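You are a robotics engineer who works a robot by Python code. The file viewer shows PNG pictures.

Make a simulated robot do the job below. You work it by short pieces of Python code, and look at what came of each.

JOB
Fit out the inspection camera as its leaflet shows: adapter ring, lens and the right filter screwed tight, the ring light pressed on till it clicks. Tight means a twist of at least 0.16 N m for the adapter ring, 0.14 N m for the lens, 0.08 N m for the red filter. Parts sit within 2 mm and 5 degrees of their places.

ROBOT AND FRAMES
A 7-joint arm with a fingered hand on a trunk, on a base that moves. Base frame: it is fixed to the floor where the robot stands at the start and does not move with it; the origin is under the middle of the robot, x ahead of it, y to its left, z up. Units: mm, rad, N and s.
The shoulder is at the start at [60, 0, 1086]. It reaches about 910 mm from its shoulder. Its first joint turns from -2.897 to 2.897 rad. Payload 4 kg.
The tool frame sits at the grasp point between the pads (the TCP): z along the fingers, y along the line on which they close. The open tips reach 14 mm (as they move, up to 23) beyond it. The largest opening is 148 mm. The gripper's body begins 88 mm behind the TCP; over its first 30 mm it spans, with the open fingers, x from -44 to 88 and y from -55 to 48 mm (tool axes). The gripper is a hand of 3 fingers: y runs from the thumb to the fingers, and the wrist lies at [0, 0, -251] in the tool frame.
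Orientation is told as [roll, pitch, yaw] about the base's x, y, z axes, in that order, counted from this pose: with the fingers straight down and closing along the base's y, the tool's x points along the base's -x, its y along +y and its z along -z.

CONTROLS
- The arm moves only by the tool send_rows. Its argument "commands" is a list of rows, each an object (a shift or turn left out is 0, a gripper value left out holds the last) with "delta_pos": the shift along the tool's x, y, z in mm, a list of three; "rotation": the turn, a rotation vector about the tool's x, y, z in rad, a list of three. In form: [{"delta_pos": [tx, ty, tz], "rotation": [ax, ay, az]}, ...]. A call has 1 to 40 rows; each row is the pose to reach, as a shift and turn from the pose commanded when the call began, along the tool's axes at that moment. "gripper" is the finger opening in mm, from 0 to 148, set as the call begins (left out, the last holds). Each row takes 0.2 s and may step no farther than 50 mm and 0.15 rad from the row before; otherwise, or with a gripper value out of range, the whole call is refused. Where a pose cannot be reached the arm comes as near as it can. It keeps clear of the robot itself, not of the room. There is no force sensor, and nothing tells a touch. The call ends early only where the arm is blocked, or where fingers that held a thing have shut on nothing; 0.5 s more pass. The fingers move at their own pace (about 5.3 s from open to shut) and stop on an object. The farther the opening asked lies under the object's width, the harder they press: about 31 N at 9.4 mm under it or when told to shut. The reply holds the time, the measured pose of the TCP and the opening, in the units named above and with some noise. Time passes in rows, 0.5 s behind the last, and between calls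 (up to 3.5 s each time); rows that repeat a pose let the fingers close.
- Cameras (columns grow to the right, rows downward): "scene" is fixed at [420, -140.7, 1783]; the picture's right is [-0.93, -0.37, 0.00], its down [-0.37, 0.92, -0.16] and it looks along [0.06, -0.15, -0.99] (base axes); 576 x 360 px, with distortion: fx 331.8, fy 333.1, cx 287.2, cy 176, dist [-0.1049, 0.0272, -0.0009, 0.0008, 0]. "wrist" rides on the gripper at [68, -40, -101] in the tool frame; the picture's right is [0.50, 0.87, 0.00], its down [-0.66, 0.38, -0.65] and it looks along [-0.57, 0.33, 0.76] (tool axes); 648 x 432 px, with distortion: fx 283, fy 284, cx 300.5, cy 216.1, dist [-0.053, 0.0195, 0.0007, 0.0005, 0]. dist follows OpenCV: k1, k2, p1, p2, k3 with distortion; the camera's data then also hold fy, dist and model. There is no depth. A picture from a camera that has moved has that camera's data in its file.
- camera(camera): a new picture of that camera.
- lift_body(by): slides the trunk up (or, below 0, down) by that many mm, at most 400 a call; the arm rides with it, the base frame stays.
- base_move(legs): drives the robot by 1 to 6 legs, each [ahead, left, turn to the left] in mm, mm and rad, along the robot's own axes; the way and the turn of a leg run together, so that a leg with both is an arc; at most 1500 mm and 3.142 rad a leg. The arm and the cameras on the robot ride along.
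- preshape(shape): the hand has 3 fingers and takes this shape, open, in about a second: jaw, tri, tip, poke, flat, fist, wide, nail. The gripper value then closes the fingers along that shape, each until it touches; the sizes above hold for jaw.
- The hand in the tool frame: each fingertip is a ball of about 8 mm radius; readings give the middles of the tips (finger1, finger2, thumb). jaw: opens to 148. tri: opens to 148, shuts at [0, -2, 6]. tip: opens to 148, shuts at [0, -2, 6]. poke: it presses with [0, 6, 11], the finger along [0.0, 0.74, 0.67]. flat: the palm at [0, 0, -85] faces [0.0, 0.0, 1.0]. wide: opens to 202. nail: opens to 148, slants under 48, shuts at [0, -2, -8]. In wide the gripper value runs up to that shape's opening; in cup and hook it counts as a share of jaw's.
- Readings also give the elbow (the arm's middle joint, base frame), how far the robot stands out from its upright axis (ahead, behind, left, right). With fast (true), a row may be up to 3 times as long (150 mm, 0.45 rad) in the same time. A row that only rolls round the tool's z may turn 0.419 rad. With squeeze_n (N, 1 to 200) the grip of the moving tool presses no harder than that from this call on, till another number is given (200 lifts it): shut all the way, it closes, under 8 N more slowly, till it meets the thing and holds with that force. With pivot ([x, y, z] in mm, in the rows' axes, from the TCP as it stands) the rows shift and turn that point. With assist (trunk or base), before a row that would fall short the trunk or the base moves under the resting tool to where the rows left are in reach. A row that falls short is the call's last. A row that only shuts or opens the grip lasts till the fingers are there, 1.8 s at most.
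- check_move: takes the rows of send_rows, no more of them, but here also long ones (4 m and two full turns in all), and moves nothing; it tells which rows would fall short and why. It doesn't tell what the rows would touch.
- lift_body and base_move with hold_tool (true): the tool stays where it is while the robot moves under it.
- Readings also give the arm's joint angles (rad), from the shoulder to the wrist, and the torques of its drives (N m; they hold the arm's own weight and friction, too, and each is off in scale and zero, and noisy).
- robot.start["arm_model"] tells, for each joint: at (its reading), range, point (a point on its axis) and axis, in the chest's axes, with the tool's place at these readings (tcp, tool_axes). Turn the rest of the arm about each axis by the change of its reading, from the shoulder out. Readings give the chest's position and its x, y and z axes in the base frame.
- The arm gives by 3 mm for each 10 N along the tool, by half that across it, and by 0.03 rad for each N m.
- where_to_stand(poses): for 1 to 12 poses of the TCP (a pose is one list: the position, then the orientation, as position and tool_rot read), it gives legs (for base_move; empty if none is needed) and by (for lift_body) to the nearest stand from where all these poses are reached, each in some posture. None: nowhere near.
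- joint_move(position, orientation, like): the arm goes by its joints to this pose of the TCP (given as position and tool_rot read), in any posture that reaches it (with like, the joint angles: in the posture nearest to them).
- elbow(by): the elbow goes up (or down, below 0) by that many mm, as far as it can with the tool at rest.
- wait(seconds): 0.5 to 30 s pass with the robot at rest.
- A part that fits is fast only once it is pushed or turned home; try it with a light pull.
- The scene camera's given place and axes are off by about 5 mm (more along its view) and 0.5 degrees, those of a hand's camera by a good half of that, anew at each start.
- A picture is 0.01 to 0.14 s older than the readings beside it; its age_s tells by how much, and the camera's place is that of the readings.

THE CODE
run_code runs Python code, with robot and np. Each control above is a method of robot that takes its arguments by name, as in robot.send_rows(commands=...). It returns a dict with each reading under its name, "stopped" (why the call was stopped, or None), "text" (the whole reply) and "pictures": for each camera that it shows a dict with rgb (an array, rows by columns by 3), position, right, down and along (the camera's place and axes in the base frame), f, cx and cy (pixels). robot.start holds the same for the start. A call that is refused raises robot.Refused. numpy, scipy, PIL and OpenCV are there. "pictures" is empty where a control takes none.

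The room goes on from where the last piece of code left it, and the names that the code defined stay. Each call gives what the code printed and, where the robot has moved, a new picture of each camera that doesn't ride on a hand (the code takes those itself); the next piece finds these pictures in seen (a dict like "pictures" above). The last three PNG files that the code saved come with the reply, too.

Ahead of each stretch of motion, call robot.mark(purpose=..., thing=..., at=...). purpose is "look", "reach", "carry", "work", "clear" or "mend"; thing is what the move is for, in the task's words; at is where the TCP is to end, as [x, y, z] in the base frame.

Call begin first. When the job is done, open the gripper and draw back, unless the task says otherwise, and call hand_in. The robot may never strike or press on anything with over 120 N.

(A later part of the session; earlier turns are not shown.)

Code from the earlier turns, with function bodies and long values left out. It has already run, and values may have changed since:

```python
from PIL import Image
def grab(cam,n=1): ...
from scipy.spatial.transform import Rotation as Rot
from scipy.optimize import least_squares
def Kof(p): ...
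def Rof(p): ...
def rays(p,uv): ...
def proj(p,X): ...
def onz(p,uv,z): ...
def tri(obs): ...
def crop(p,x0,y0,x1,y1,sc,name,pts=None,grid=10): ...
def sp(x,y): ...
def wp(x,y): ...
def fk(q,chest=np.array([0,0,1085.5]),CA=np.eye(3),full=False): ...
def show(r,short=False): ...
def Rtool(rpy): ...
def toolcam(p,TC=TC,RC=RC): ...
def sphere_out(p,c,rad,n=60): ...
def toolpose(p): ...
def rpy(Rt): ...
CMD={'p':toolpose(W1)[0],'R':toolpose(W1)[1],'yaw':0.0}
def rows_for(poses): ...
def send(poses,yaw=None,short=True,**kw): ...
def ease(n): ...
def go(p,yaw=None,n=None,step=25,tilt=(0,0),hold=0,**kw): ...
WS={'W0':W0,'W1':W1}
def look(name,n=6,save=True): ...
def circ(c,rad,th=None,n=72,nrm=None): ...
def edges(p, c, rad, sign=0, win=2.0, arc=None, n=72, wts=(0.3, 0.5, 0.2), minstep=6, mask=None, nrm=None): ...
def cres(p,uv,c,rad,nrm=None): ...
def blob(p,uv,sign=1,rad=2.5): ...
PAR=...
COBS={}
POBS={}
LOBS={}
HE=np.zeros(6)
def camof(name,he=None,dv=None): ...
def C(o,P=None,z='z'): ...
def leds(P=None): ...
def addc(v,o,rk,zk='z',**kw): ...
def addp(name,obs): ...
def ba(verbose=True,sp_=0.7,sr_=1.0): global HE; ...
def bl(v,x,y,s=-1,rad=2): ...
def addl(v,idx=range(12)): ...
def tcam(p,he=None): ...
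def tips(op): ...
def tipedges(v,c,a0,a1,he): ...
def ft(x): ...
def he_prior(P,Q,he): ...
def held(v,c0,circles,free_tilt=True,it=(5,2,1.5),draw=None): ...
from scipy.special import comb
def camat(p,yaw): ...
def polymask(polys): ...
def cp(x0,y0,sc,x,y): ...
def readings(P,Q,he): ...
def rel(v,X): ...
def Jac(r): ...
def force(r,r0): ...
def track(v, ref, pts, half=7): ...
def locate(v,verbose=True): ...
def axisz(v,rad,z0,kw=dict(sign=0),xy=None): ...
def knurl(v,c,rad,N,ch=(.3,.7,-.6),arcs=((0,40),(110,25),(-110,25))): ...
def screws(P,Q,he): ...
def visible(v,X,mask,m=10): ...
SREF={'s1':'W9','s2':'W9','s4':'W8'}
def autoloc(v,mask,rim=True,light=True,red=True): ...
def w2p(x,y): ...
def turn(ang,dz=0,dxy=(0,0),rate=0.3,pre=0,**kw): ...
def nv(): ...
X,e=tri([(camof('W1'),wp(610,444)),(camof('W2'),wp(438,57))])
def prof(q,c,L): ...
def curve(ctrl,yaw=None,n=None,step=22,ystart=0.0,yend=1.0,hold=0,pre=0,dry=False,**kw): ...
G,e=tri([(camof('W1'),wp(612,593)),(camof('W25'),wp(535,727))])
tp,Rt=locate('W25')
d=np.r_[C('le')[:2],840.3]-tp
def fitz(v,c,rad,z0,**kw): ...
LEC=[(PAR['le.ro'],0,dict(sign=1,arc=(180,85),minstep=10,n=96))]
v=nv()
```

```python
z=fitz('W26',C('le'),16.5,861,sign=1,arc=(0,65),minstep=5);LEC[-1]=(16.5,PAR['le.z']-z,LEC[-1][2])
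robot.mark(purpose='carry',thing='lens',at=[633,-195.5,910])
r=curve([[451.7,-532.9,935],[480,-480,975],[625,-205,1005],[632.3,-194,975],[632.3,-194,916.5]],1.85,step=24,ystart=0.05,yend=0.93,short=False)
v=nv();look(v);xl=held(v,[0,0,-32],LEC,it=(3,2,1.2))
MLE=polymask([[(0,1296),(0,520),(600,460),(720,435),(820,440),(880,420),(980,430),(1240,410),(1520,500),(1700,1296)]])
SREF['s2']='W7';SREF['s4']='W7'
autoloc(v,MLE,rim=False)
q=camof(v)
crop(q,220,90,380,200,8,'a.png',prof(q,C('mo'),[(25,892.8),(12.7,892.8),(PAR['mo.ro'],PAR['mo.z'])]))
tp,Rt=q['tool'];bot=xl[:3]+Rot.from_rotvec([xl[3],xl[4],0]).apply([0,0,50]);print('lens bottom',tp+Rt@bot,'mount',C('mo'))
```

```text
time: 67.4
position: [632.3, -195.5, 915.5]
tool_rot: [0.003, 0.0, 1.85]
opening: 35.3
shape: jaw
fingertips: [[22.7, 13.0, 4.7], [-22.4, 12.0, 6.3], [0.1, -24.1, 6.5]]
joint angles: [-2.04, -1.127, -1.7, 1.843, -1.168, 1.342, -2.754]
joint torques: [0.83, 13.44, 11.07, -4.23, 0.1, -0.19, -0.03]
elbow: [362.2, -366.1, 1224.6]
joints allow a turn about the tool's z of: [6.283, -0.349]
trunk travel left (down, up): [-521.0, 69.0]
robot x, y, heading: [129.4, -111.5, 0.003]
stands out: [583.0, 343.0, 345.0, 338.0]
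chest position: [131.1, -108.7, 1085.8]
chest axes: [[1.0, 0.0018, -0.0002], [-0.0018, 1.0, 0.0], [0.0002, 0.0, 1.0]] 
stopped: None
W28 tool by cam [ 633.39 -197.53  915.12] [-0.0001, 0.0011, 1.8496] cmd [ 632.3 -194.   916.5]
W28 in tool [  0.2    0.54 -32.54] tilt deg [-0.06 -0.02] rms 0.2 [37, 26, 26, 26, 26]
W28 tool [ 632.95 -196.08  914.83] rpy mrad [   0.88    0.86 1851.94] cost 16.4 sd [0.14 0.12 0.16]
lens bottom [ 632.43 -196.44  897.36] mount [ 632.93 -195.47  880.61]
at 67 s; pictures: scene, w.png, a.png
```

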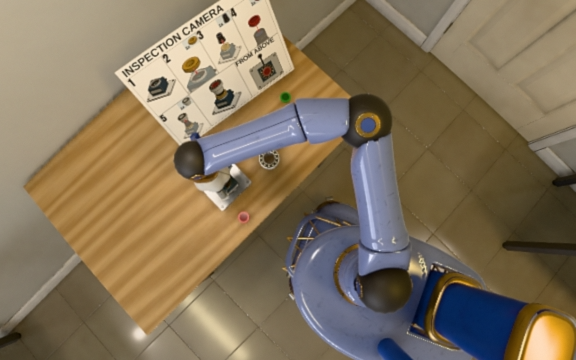

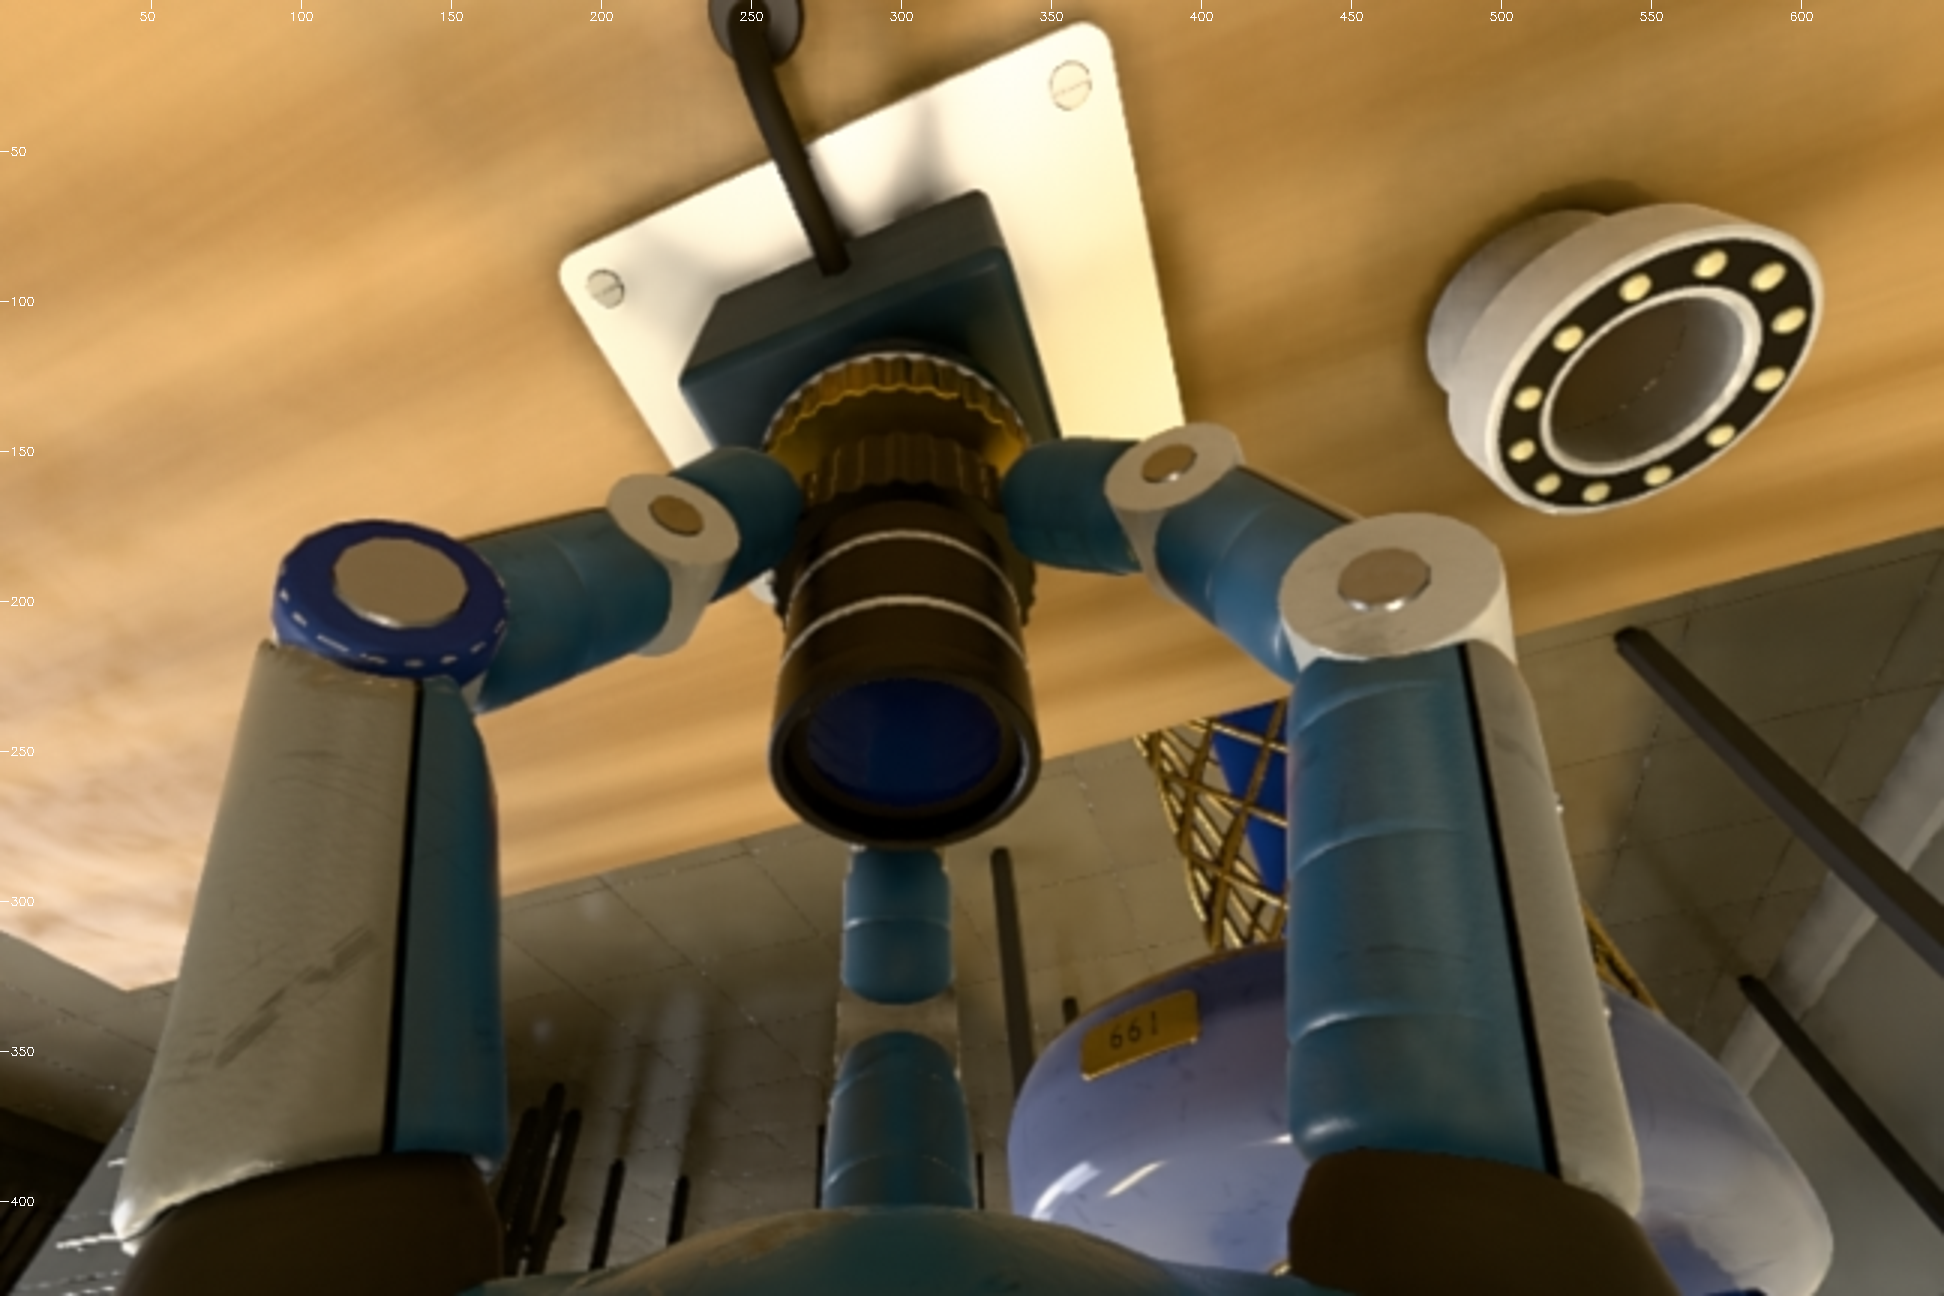

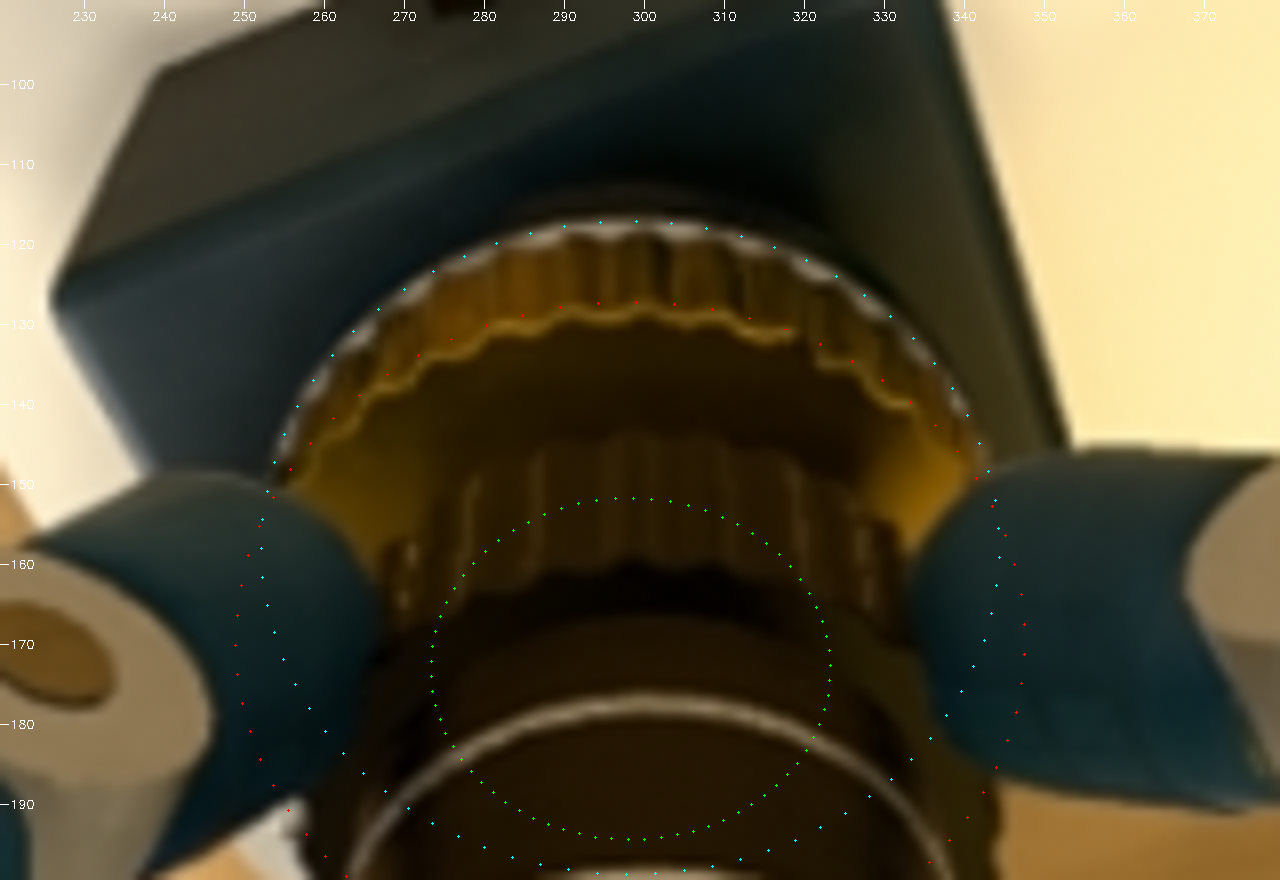

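```python
def lensstate(v,light=True):
    xl=held(v,[0,0,-32.5],LEC,it=(3.5,2,1.2));autoloc(v,MLE,rim=True)
    tp,Rt=camof(v)['tool'];ax=Rt@Rot.from_rotvec([xl[3],xl[4],0]).apply([0,0,1]);top=tp+Rt@xl[:3]
    print('  lens top',top,'bottom',top+50*ax,'tilt deg',np.degrees(ax[:2]))
    axisz(v,PAR['le.ro'],top[2],kw=dict(sign=1,arc=(180,85),minstep=10))
rb=r;p=CMD['p'].copy()
r=curve([p+[.45,.95,-1],p+[.45,.95,-3],p+[.45,.95,-5.8]],n=4);force(r,rb)
v=nv();look(v);lensstate(v)
```

```text
t 68.4 pos [633.4, -194.5, 911.2] rot [0.003, 0.0, 1.85] open 35.1 tq [0.01, 12.62, 10.0, -4.65, -0.23, -0.44, 0.05] q7 -2.747 stop None
  dtau [-0.82 -0.82 -1.07 -0.42 -0.33 -0.25  0.08]  push on world F [ 2.67  0.53 -3.86] M [-0.22  0.21 -0.08]
W29 tool by cam [ 631.52 -196.42  911.78] [0.0006, -0.0009, 1.8506] cmd [ 632.75 -193.05  910.7 ]
W29 in tool [  0.08   0.97 -32.54] tilt deg [0.1  0.13] rms 0.19 [37, 25, 26, 26, 26]
W29 tool [ 632.96 -194.55  910.66] rpy mrad [   1.86   -0.47 1853.33] cost 19.5 sd [0.07 0.09 0.17]
  lens top [ 632.11 -194.89  943.2 ] bottom [ 632.13 -194.98  893.2 ] tilt deg [ 0.03 -0.1 ]
W29 z 944.00 side -0.16 r 16.24
at 68 s; pictures: scene, w.png
```

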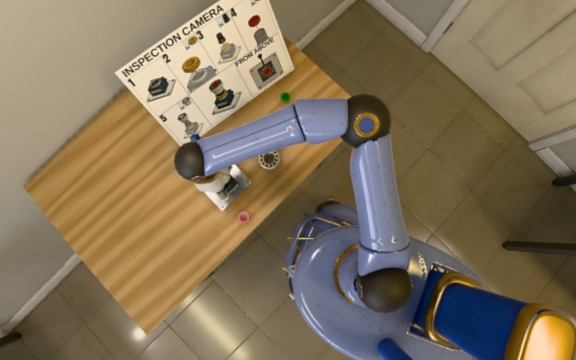

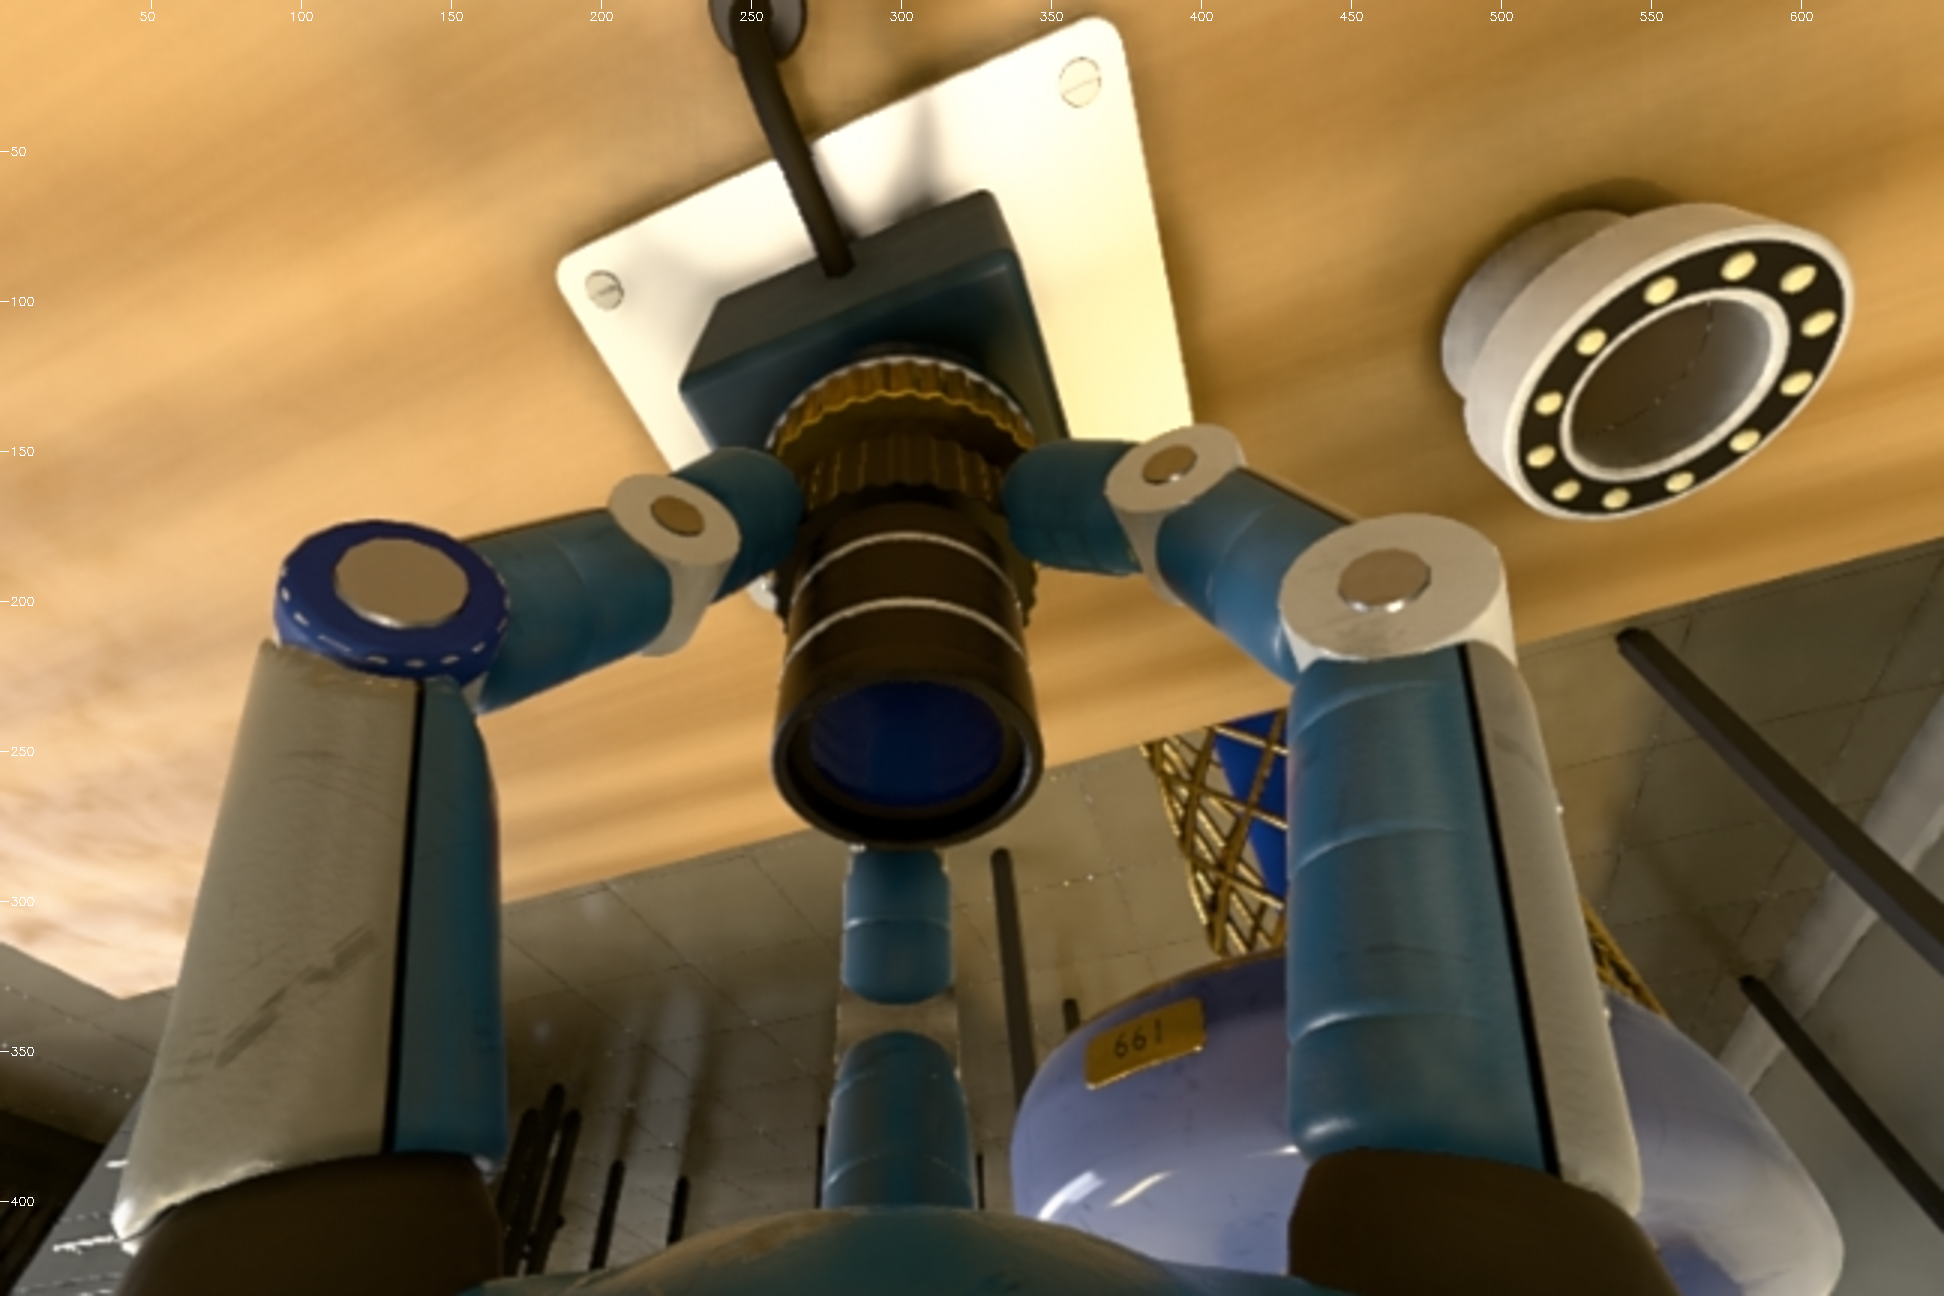

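```python
robot.mark(purpose='work',thing='lens',at=[633,-195.5,908])
r=turn(1.5,dz=-0.8,dxy=(-0.5,-0.9),gripper=0,squeeze_n=9)
v=nv();look(v);lensstate(v);vs=['W29',v]
if abs(r['joint torques'][6])<0.11 and not r['stopped']:
    r=turn(4.4,dz=-0.6,dxy=(-0.3,-0.3))
    v=nv();look(v);lensstate(v);vs.append(v)
def bright(a,g=0.6): return (255*(a/255.)**g).astype(np.uint8)
Image.fromarray(bright(np.vstack([crop(WS[v],250,112,350,182,8,None) for v in vs]))).save('a.png')
```

```text
t 69.8 pos [633.3, -195.4, 911.7] rot [-0.004, -0.003, 0.351] open 34.9 tq [0.1, 11.7, 8.75, -4.98, 0.24, 0.04, -0.02] q7 -1.337 stop None
  tips ang [-0.2 -2.2  0.2] rad [26.16 24.94 24.1 ] z [4.7 4.7 6.5]
W30 tool by cam [ 633.26 -194.49  910.99] [-0.0038, -0.0022, 0.3511] cmd [ 632.25 -193.95  909.9 ]
W30 in tool [  0.22   0.36 -32.78] tilt deg [-0.1   0.24] rms 0.22 [37, 24, 26, 25, 26]
lost s2 0.58196974
lost s2 0.5831055
W30 tool [ 633.82 -195.18  910.92] rpy mrad [ -6.32  -2.63 351.2 ] cost 34.6 sd [0.11 0.12 0.33]
  lens top [ 633.33 -194.74  943.69] bottom [ 633.34 -194.99  893.7 ] tilt deg [ 0.   -0.28]
W30 z 944.32 side -0.13 r 16.27
t 73.4 pos [633.4, -194.2, 911.0] rot [-0.006, 0.003, 2.225] open 35.5 tq [2.73, 13.1, 3.54, -8.2, -0.39, -0.21, 0.02] q7 2.796 stop None
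  tips ang [0.4 1.9 1.6] rad [26.09 24.83 24.71] z [4.8 5.5 5.8]
W31 tool by cam [ 633.45 -196.55  910.12] [-0.0083, 0.0006, 2.2273] cmd [ 631.95 -194.25  909.3 ]
W31 in tool [ -0.31   0.11 -32.85] tilt deg [-0.34 -0.1 ] rms 0.22 [27, 25, 26, 25, 26]
W31 tool [ 632.42 -195.38  909.71] rpy mrad [  -7.03    1.35 2228.12] cost 9.7 sd [0.14 0.1  0.35]
  lens top [ 631.94 -195.31  942.56] bottom [ 631.97 -195.26  892.56] tilt deg [0.03 0.05]
W31 z 943.30 side -0.23 r 16.27
at 73 s; pictures: scene, w.png, a.png
```

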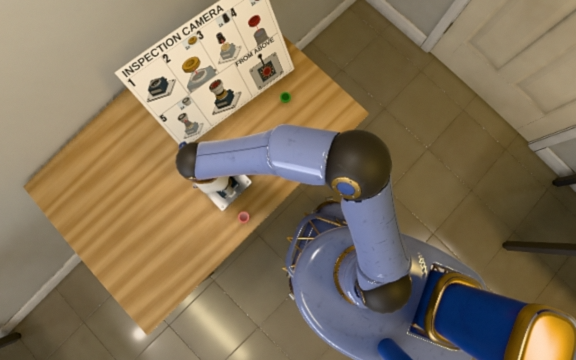

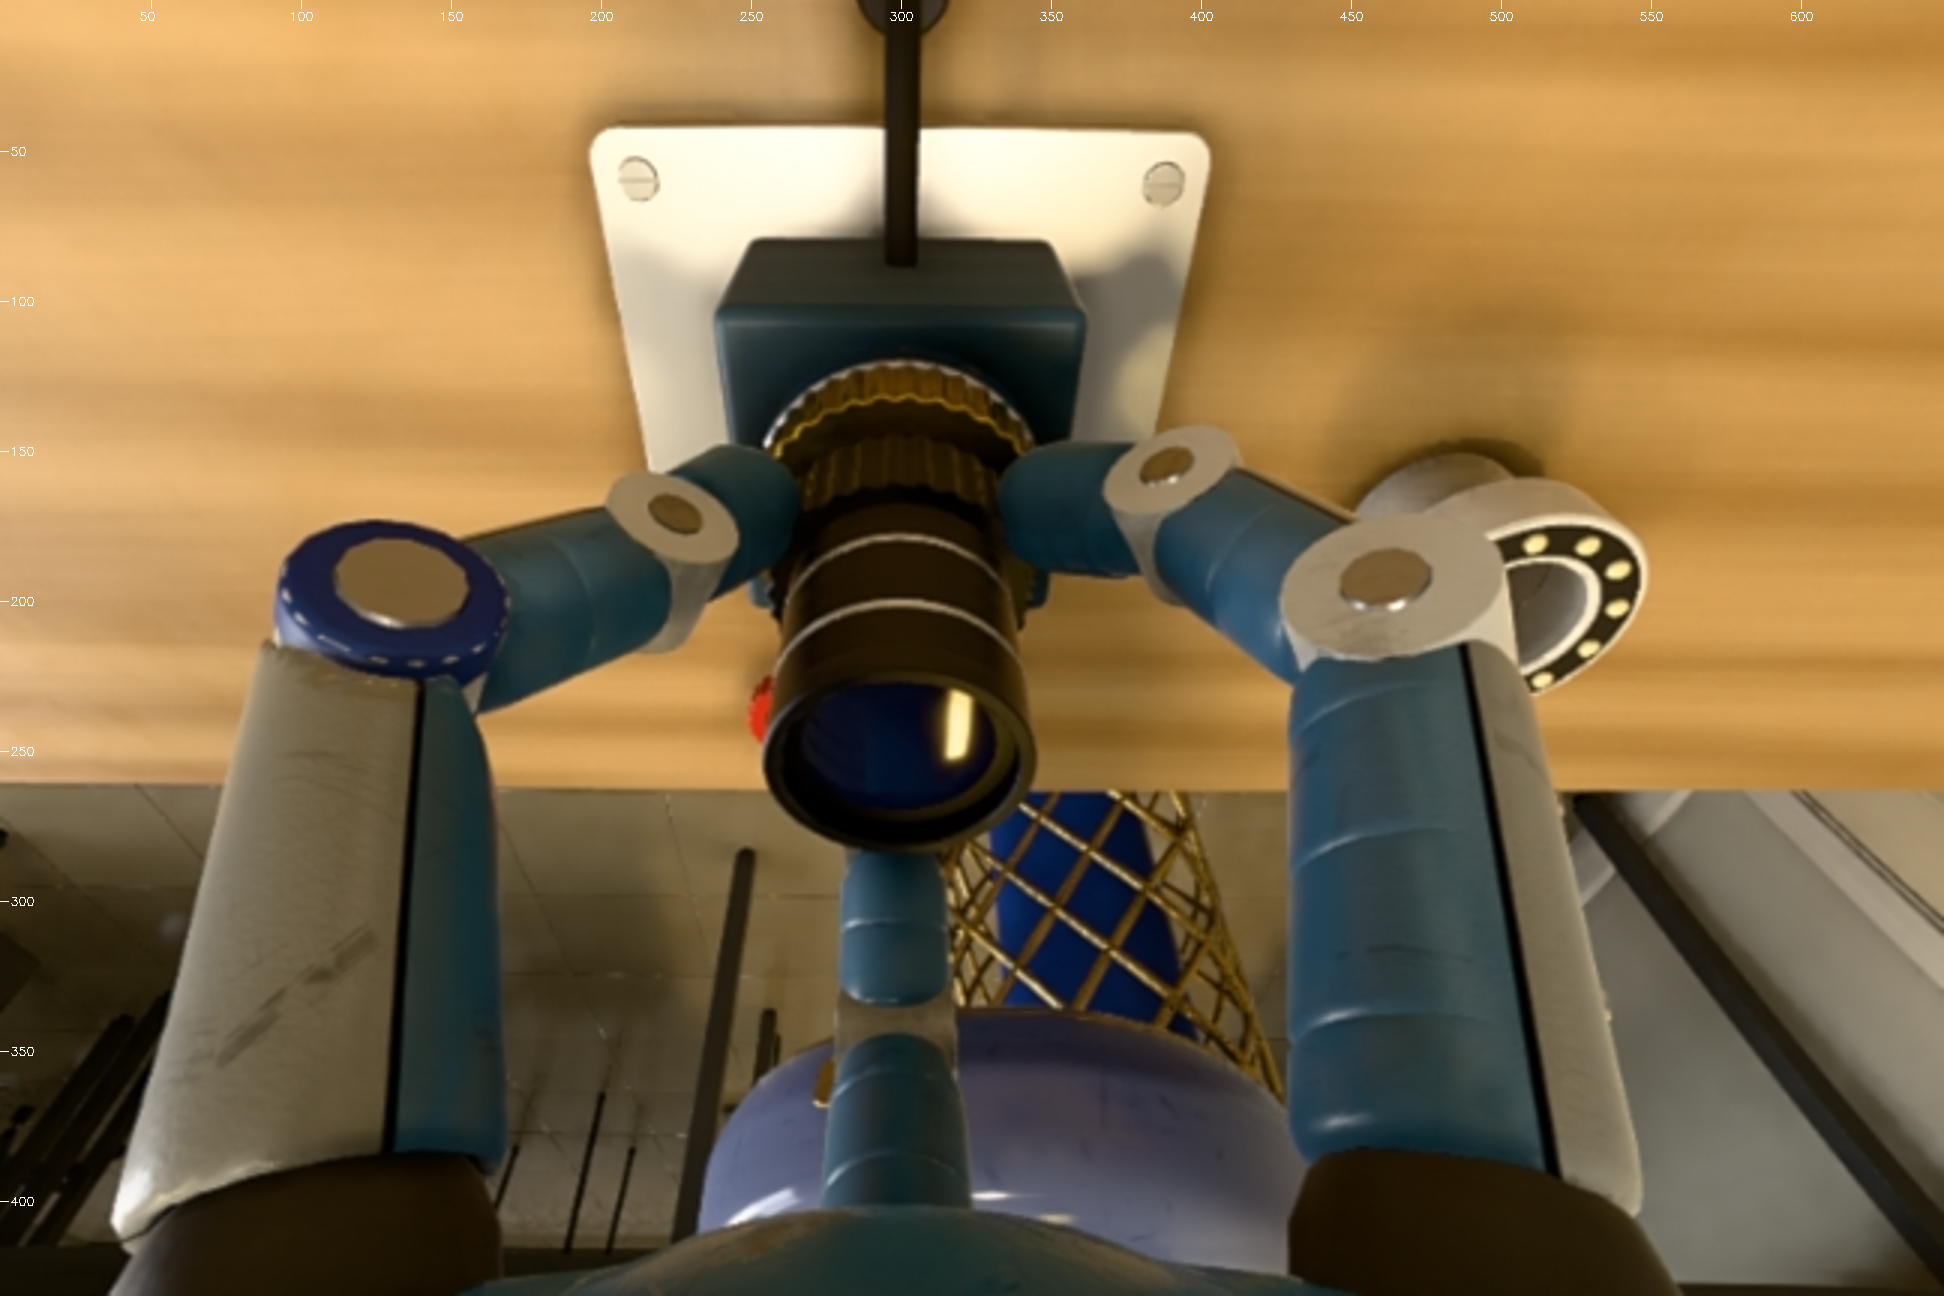

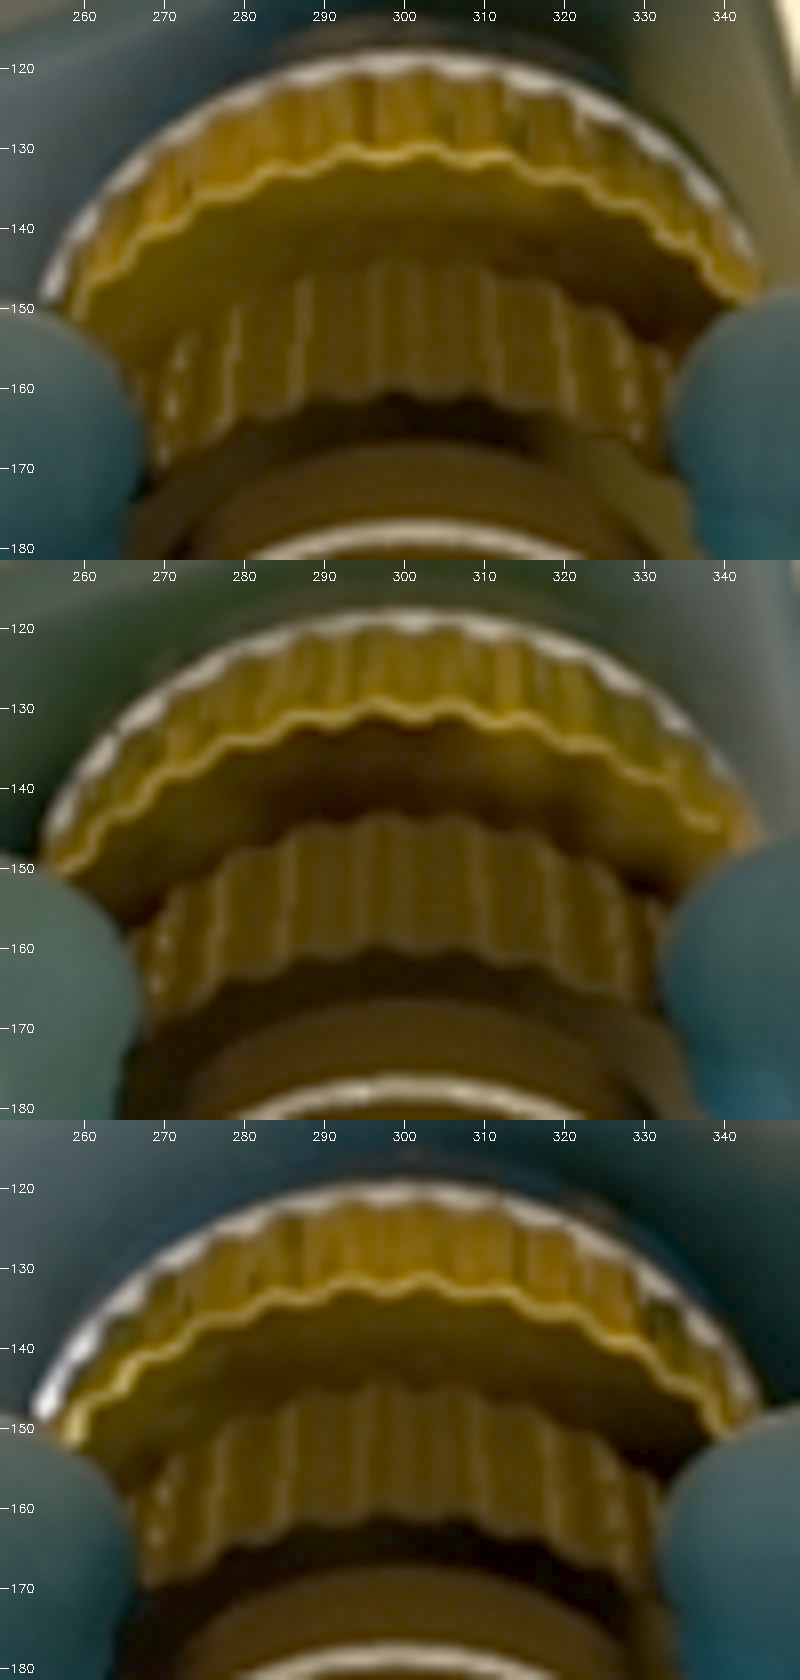

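```python
q=camof('W31')
print([(z,proj(q,circ(np.r_[C('mo')[:2],z],20))[:,1].min().round(1)) for z in (893,894,895,896)],proj(q,circ(np.r_[C('mo')[:2],892.8],25))[:,1].min())
r=turn(-5.9,dz=1.2,rate=0.395,pre=2,gripper=48);rb=r
v=nv();look(v);lensstate(v);vs=[v]
r=turn(5.9,dz=-0.8,pre=3,gripper=0,squeeze_n=9)
v=nv();look(v);lensstate(v);vs.append(v)
Image.fromarray(bright(np.vstack([crop(WS[v],250,112,350,182,8,None) for v in vs]))).save('a.png')
```

```text
[(893, np.float64(140.9)), (894, np.float64(141.9)), (895, np.float64(142.9)), (896, np.float64(144.0))] 130.12937019416867
t 78.1 pos [633.6, -194.5, 910.1] rot [0.001, -0.002, 1.856] open 46.9 tq [1.25, 12.7, 11.02, -3.11, 0.15, -0.12, 0.01] q7 -2.728 stop None
  tips ang [ 0.1  1.3 -0.9] rad [31.54 32.27 32.7 ] z [5.8 6.3 6. ]
W32 tool by cam [ 632.17 -198.02  911.39] [0.0016, -0.0033, 1.8577] cmd [ 631.95 -194.25  910.5 ]
W32 in tool [ -0.99   0.39 -32.55] tilt deg [0.21 0.05] rms 0.21 [39, 26, 26, 25, 26]
W32 tool [ 632.59 -195.71  909.92] rpy mrad [   1.88   -1.77 1859.74] cost 25.5 sd [0.08 0.09 0.17]
  lens top [ 632.01 -194.91  942.47] bottom [ 632.08 -194.84  892.47] tilt deg [0.09 0.08]
W32 z 943.37 side -0.22 r 16.20
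t 83.8 pos [632.4, -195.2, 909.2] rot [0.0, 0.002, 2.236] open 36.9 tq [0.73, 13.53, 6.07, -7.58, 0.17, -0.27, 0.0] q7 2.773 stop None
  tips ang [-0.5 -0.1  0.2] rad [24.14 27.29 25.1 ] z [6.5 4.9 4.5]
W33 tool by cam [ 632.65 -198.4   908.98] [-0.0021, 0.0005, 2.2377] cmd [ 631.95 -194.25  909.7 ]
W33 in tool [ -1.22   0.01 -33.17] tilt deg [ 0.16 -0.16] rms 0.19 [28, 25, 26, 25, 26]
W33 tool [ 632.64 -196.28  908.42] rpy mrad [  -0.04    1.56 2237.3 ] cost 8.6 sd [0.14 0.11 0.34]
  lens top [ 631.84 -195.29  941.59] bottom [ 631.92 -195.16  891.59] tilt deg [0.09 0.16]
W33 z 942.41 side -0.24 r 16.29
at 84 s; pictures: scene, w.png, a.png
```

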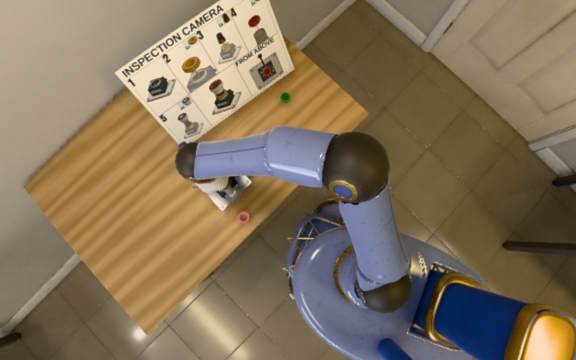

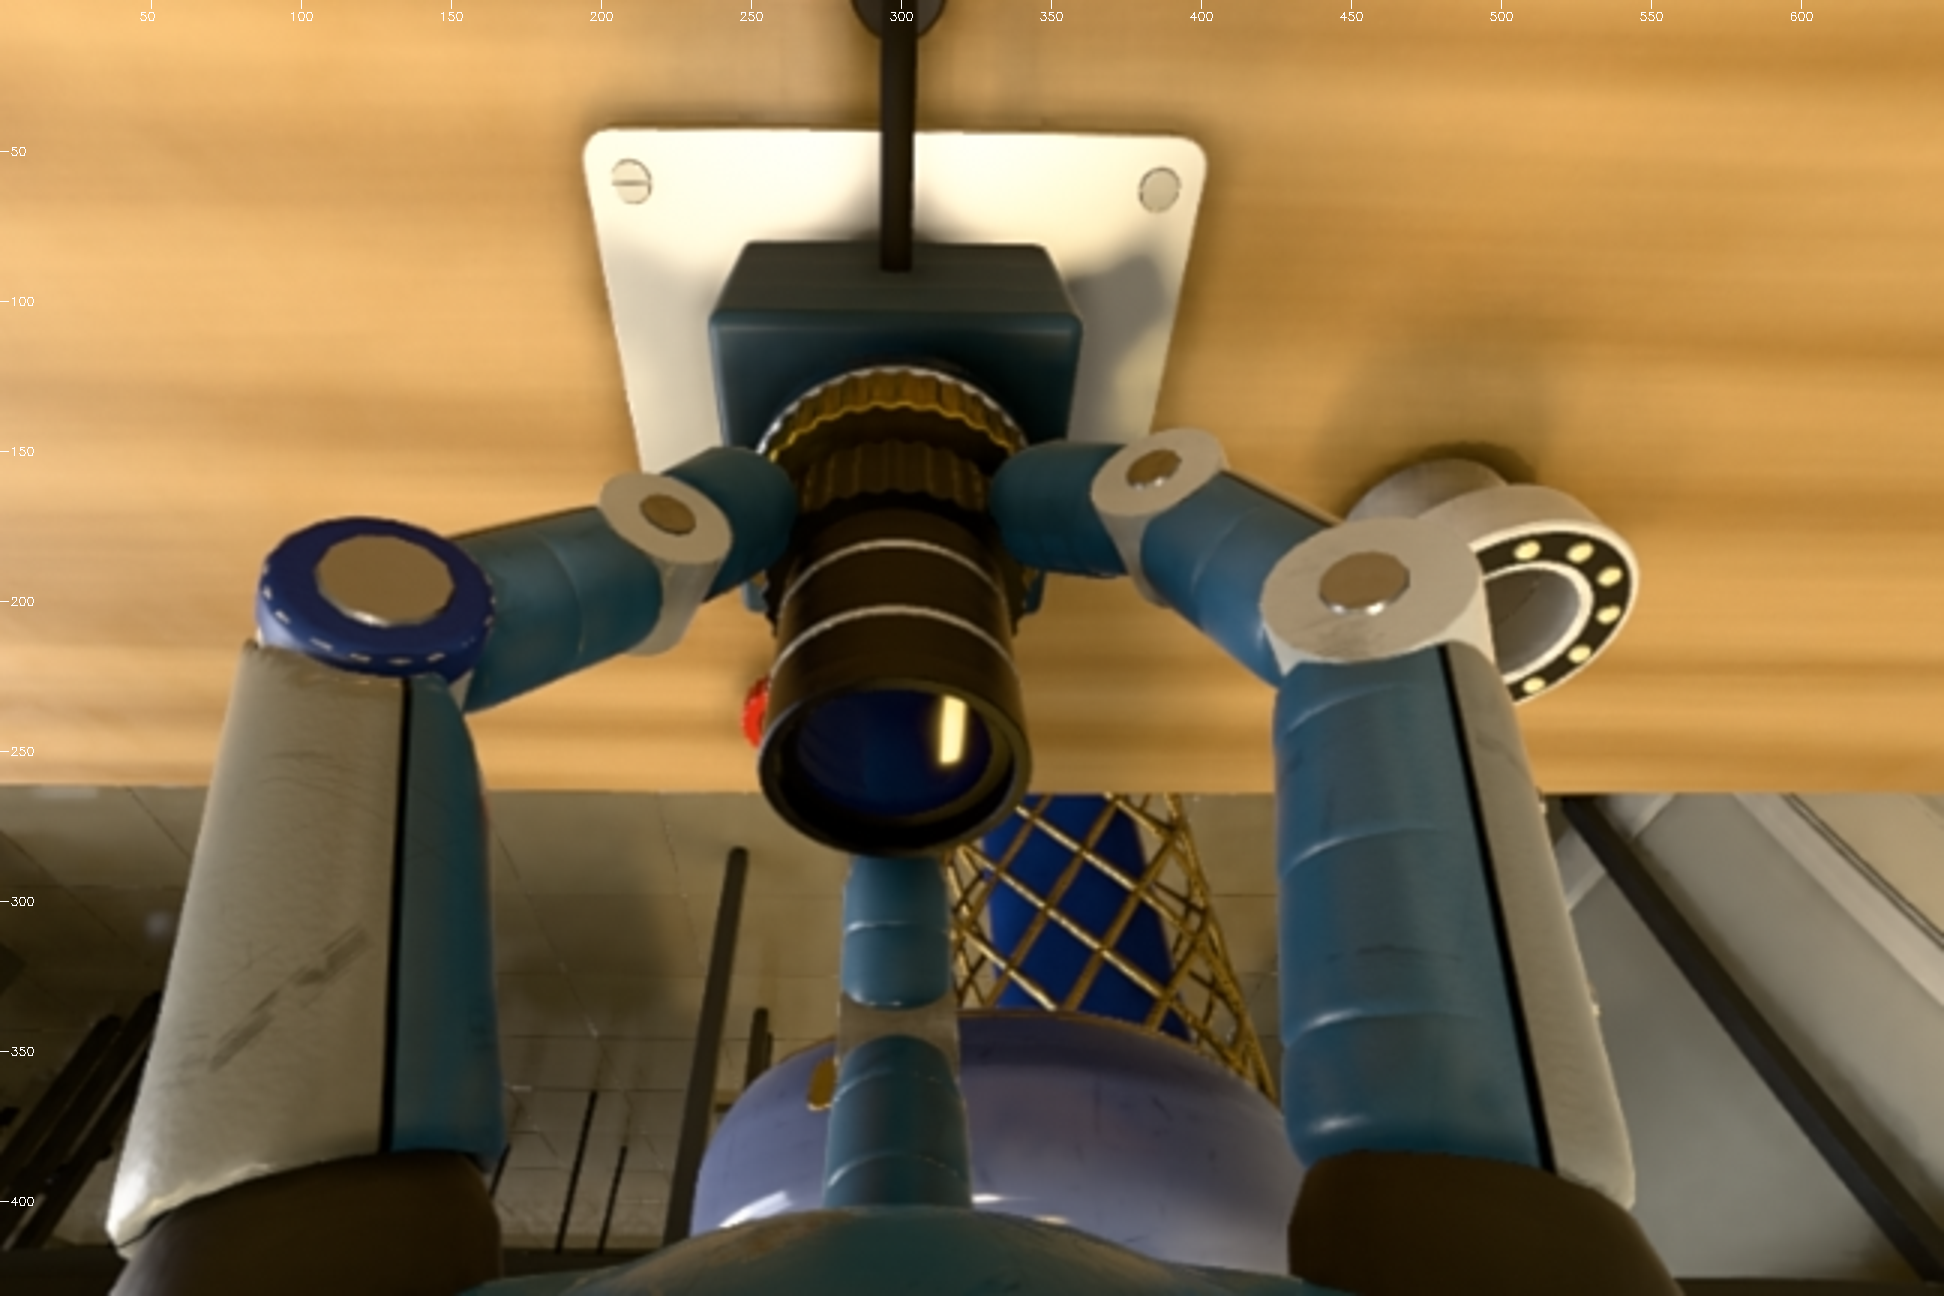

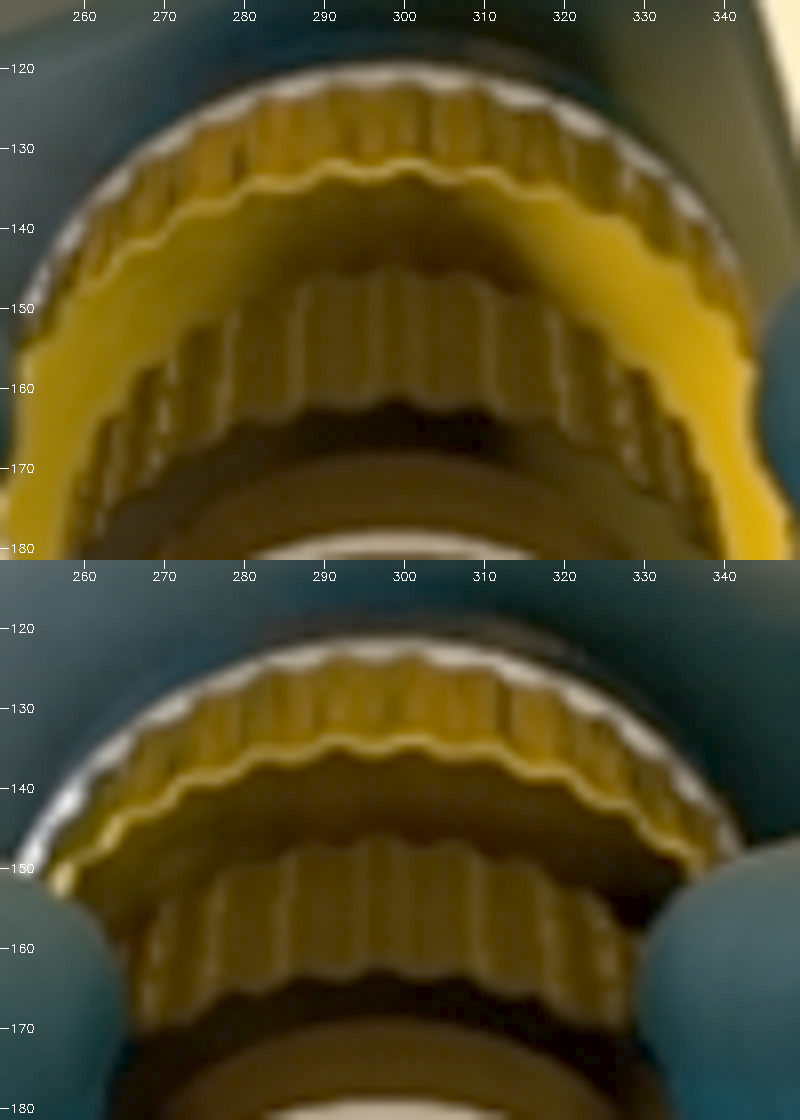

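```python
r=turn(-5.9,dz=1.0,dxy=(0,0.3),rate=0.395,pre=2,gripper=48);rb=r
v=nv();look(v);lensstate(v);vs=[v]
r=turn(5.9,dz=-0.8,pre=3,gripper=0,squeeze_n=9)
v=nv();look(v);lensstate(v);vs.append(v)
Image.fromarray(bright(np.vstack([crop(WS[v],250,112,350,182,8,None) for v in vs]))).save('a.png')
```

```text
t 88.5 pos [632.6, -194.1, 909.9] rot [0.004, -0.001, 1.859] open 49.2 tq [0.49, 12.78, 11.03, -3.57, 0.04, -0.12, 0.0] q7 -2.728 stop None
  tips ang [-0.3  0.   0.9] rad [31.53 31.63 30.6 ] z [4.2 6.5 5.8]
W34 tool by cam [ 631.51 -195.89  910.54] [0.0028, -0.0003, 1.8601] cmd [ 631.95 -193.95  910.7 ]
W34 in tool [ -0.24   0.12 -31.59] tilt deg [ 0.35 -0.06] rms 0.22 [43, 26, 26, 25, 26]
W34 tool [ 632.09 -195.11  910.01] rpy mrad [   4.29    1.31 1861.59] cost 16.3 sd [0.08 0.09 0.18]
  lens top [ 632.03 -194.84  941.6 ] bottom [ 632.12 -194.83  891.6 ] tilt deg [0.1  0.01]
W34 z 942.57 side -0.15 r 16.15
t 95.0 pos [633.0, -194.5, 909.5] rot [0.001, 0.0, 2.233] open 36.6 tq [-0.58, 13.66, 7.22, -10.42, 0.05, -0.92, 0.02] q7 2.787 stop None
  tips ang [ 2.1 -0.6 -1.4] rad [25.25 25.33 24.41] z [4.9 4.7 6.4]
W35 tool by cam [ 631.59 -197.51  909.6 ] [0.0001, 0.0001, 2.2324] cmd [ 631.95 -193.95  909.9 ]
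W35 in tool [ -0.81   0.14 -31.17] tilt deg [ 0.06 -0.02] rms 0.22 [29, 26, 26, 25, 26]
W35 tool [ 632.47 -195.72  909.59] rpy mrad [   0.33    1.01 2232.97] cost 6.1 sd [0.13 0.1  0.3 ]
  lens top [ 631.85 -195.14  940.76] bottom [ 631.9  -195.14  890.76] tilt deg [ 0.06 -0.01]
W35 z 941.71 side -0.11 r 16.22
at 95 s; pictures: scene, w.png, a.png
```

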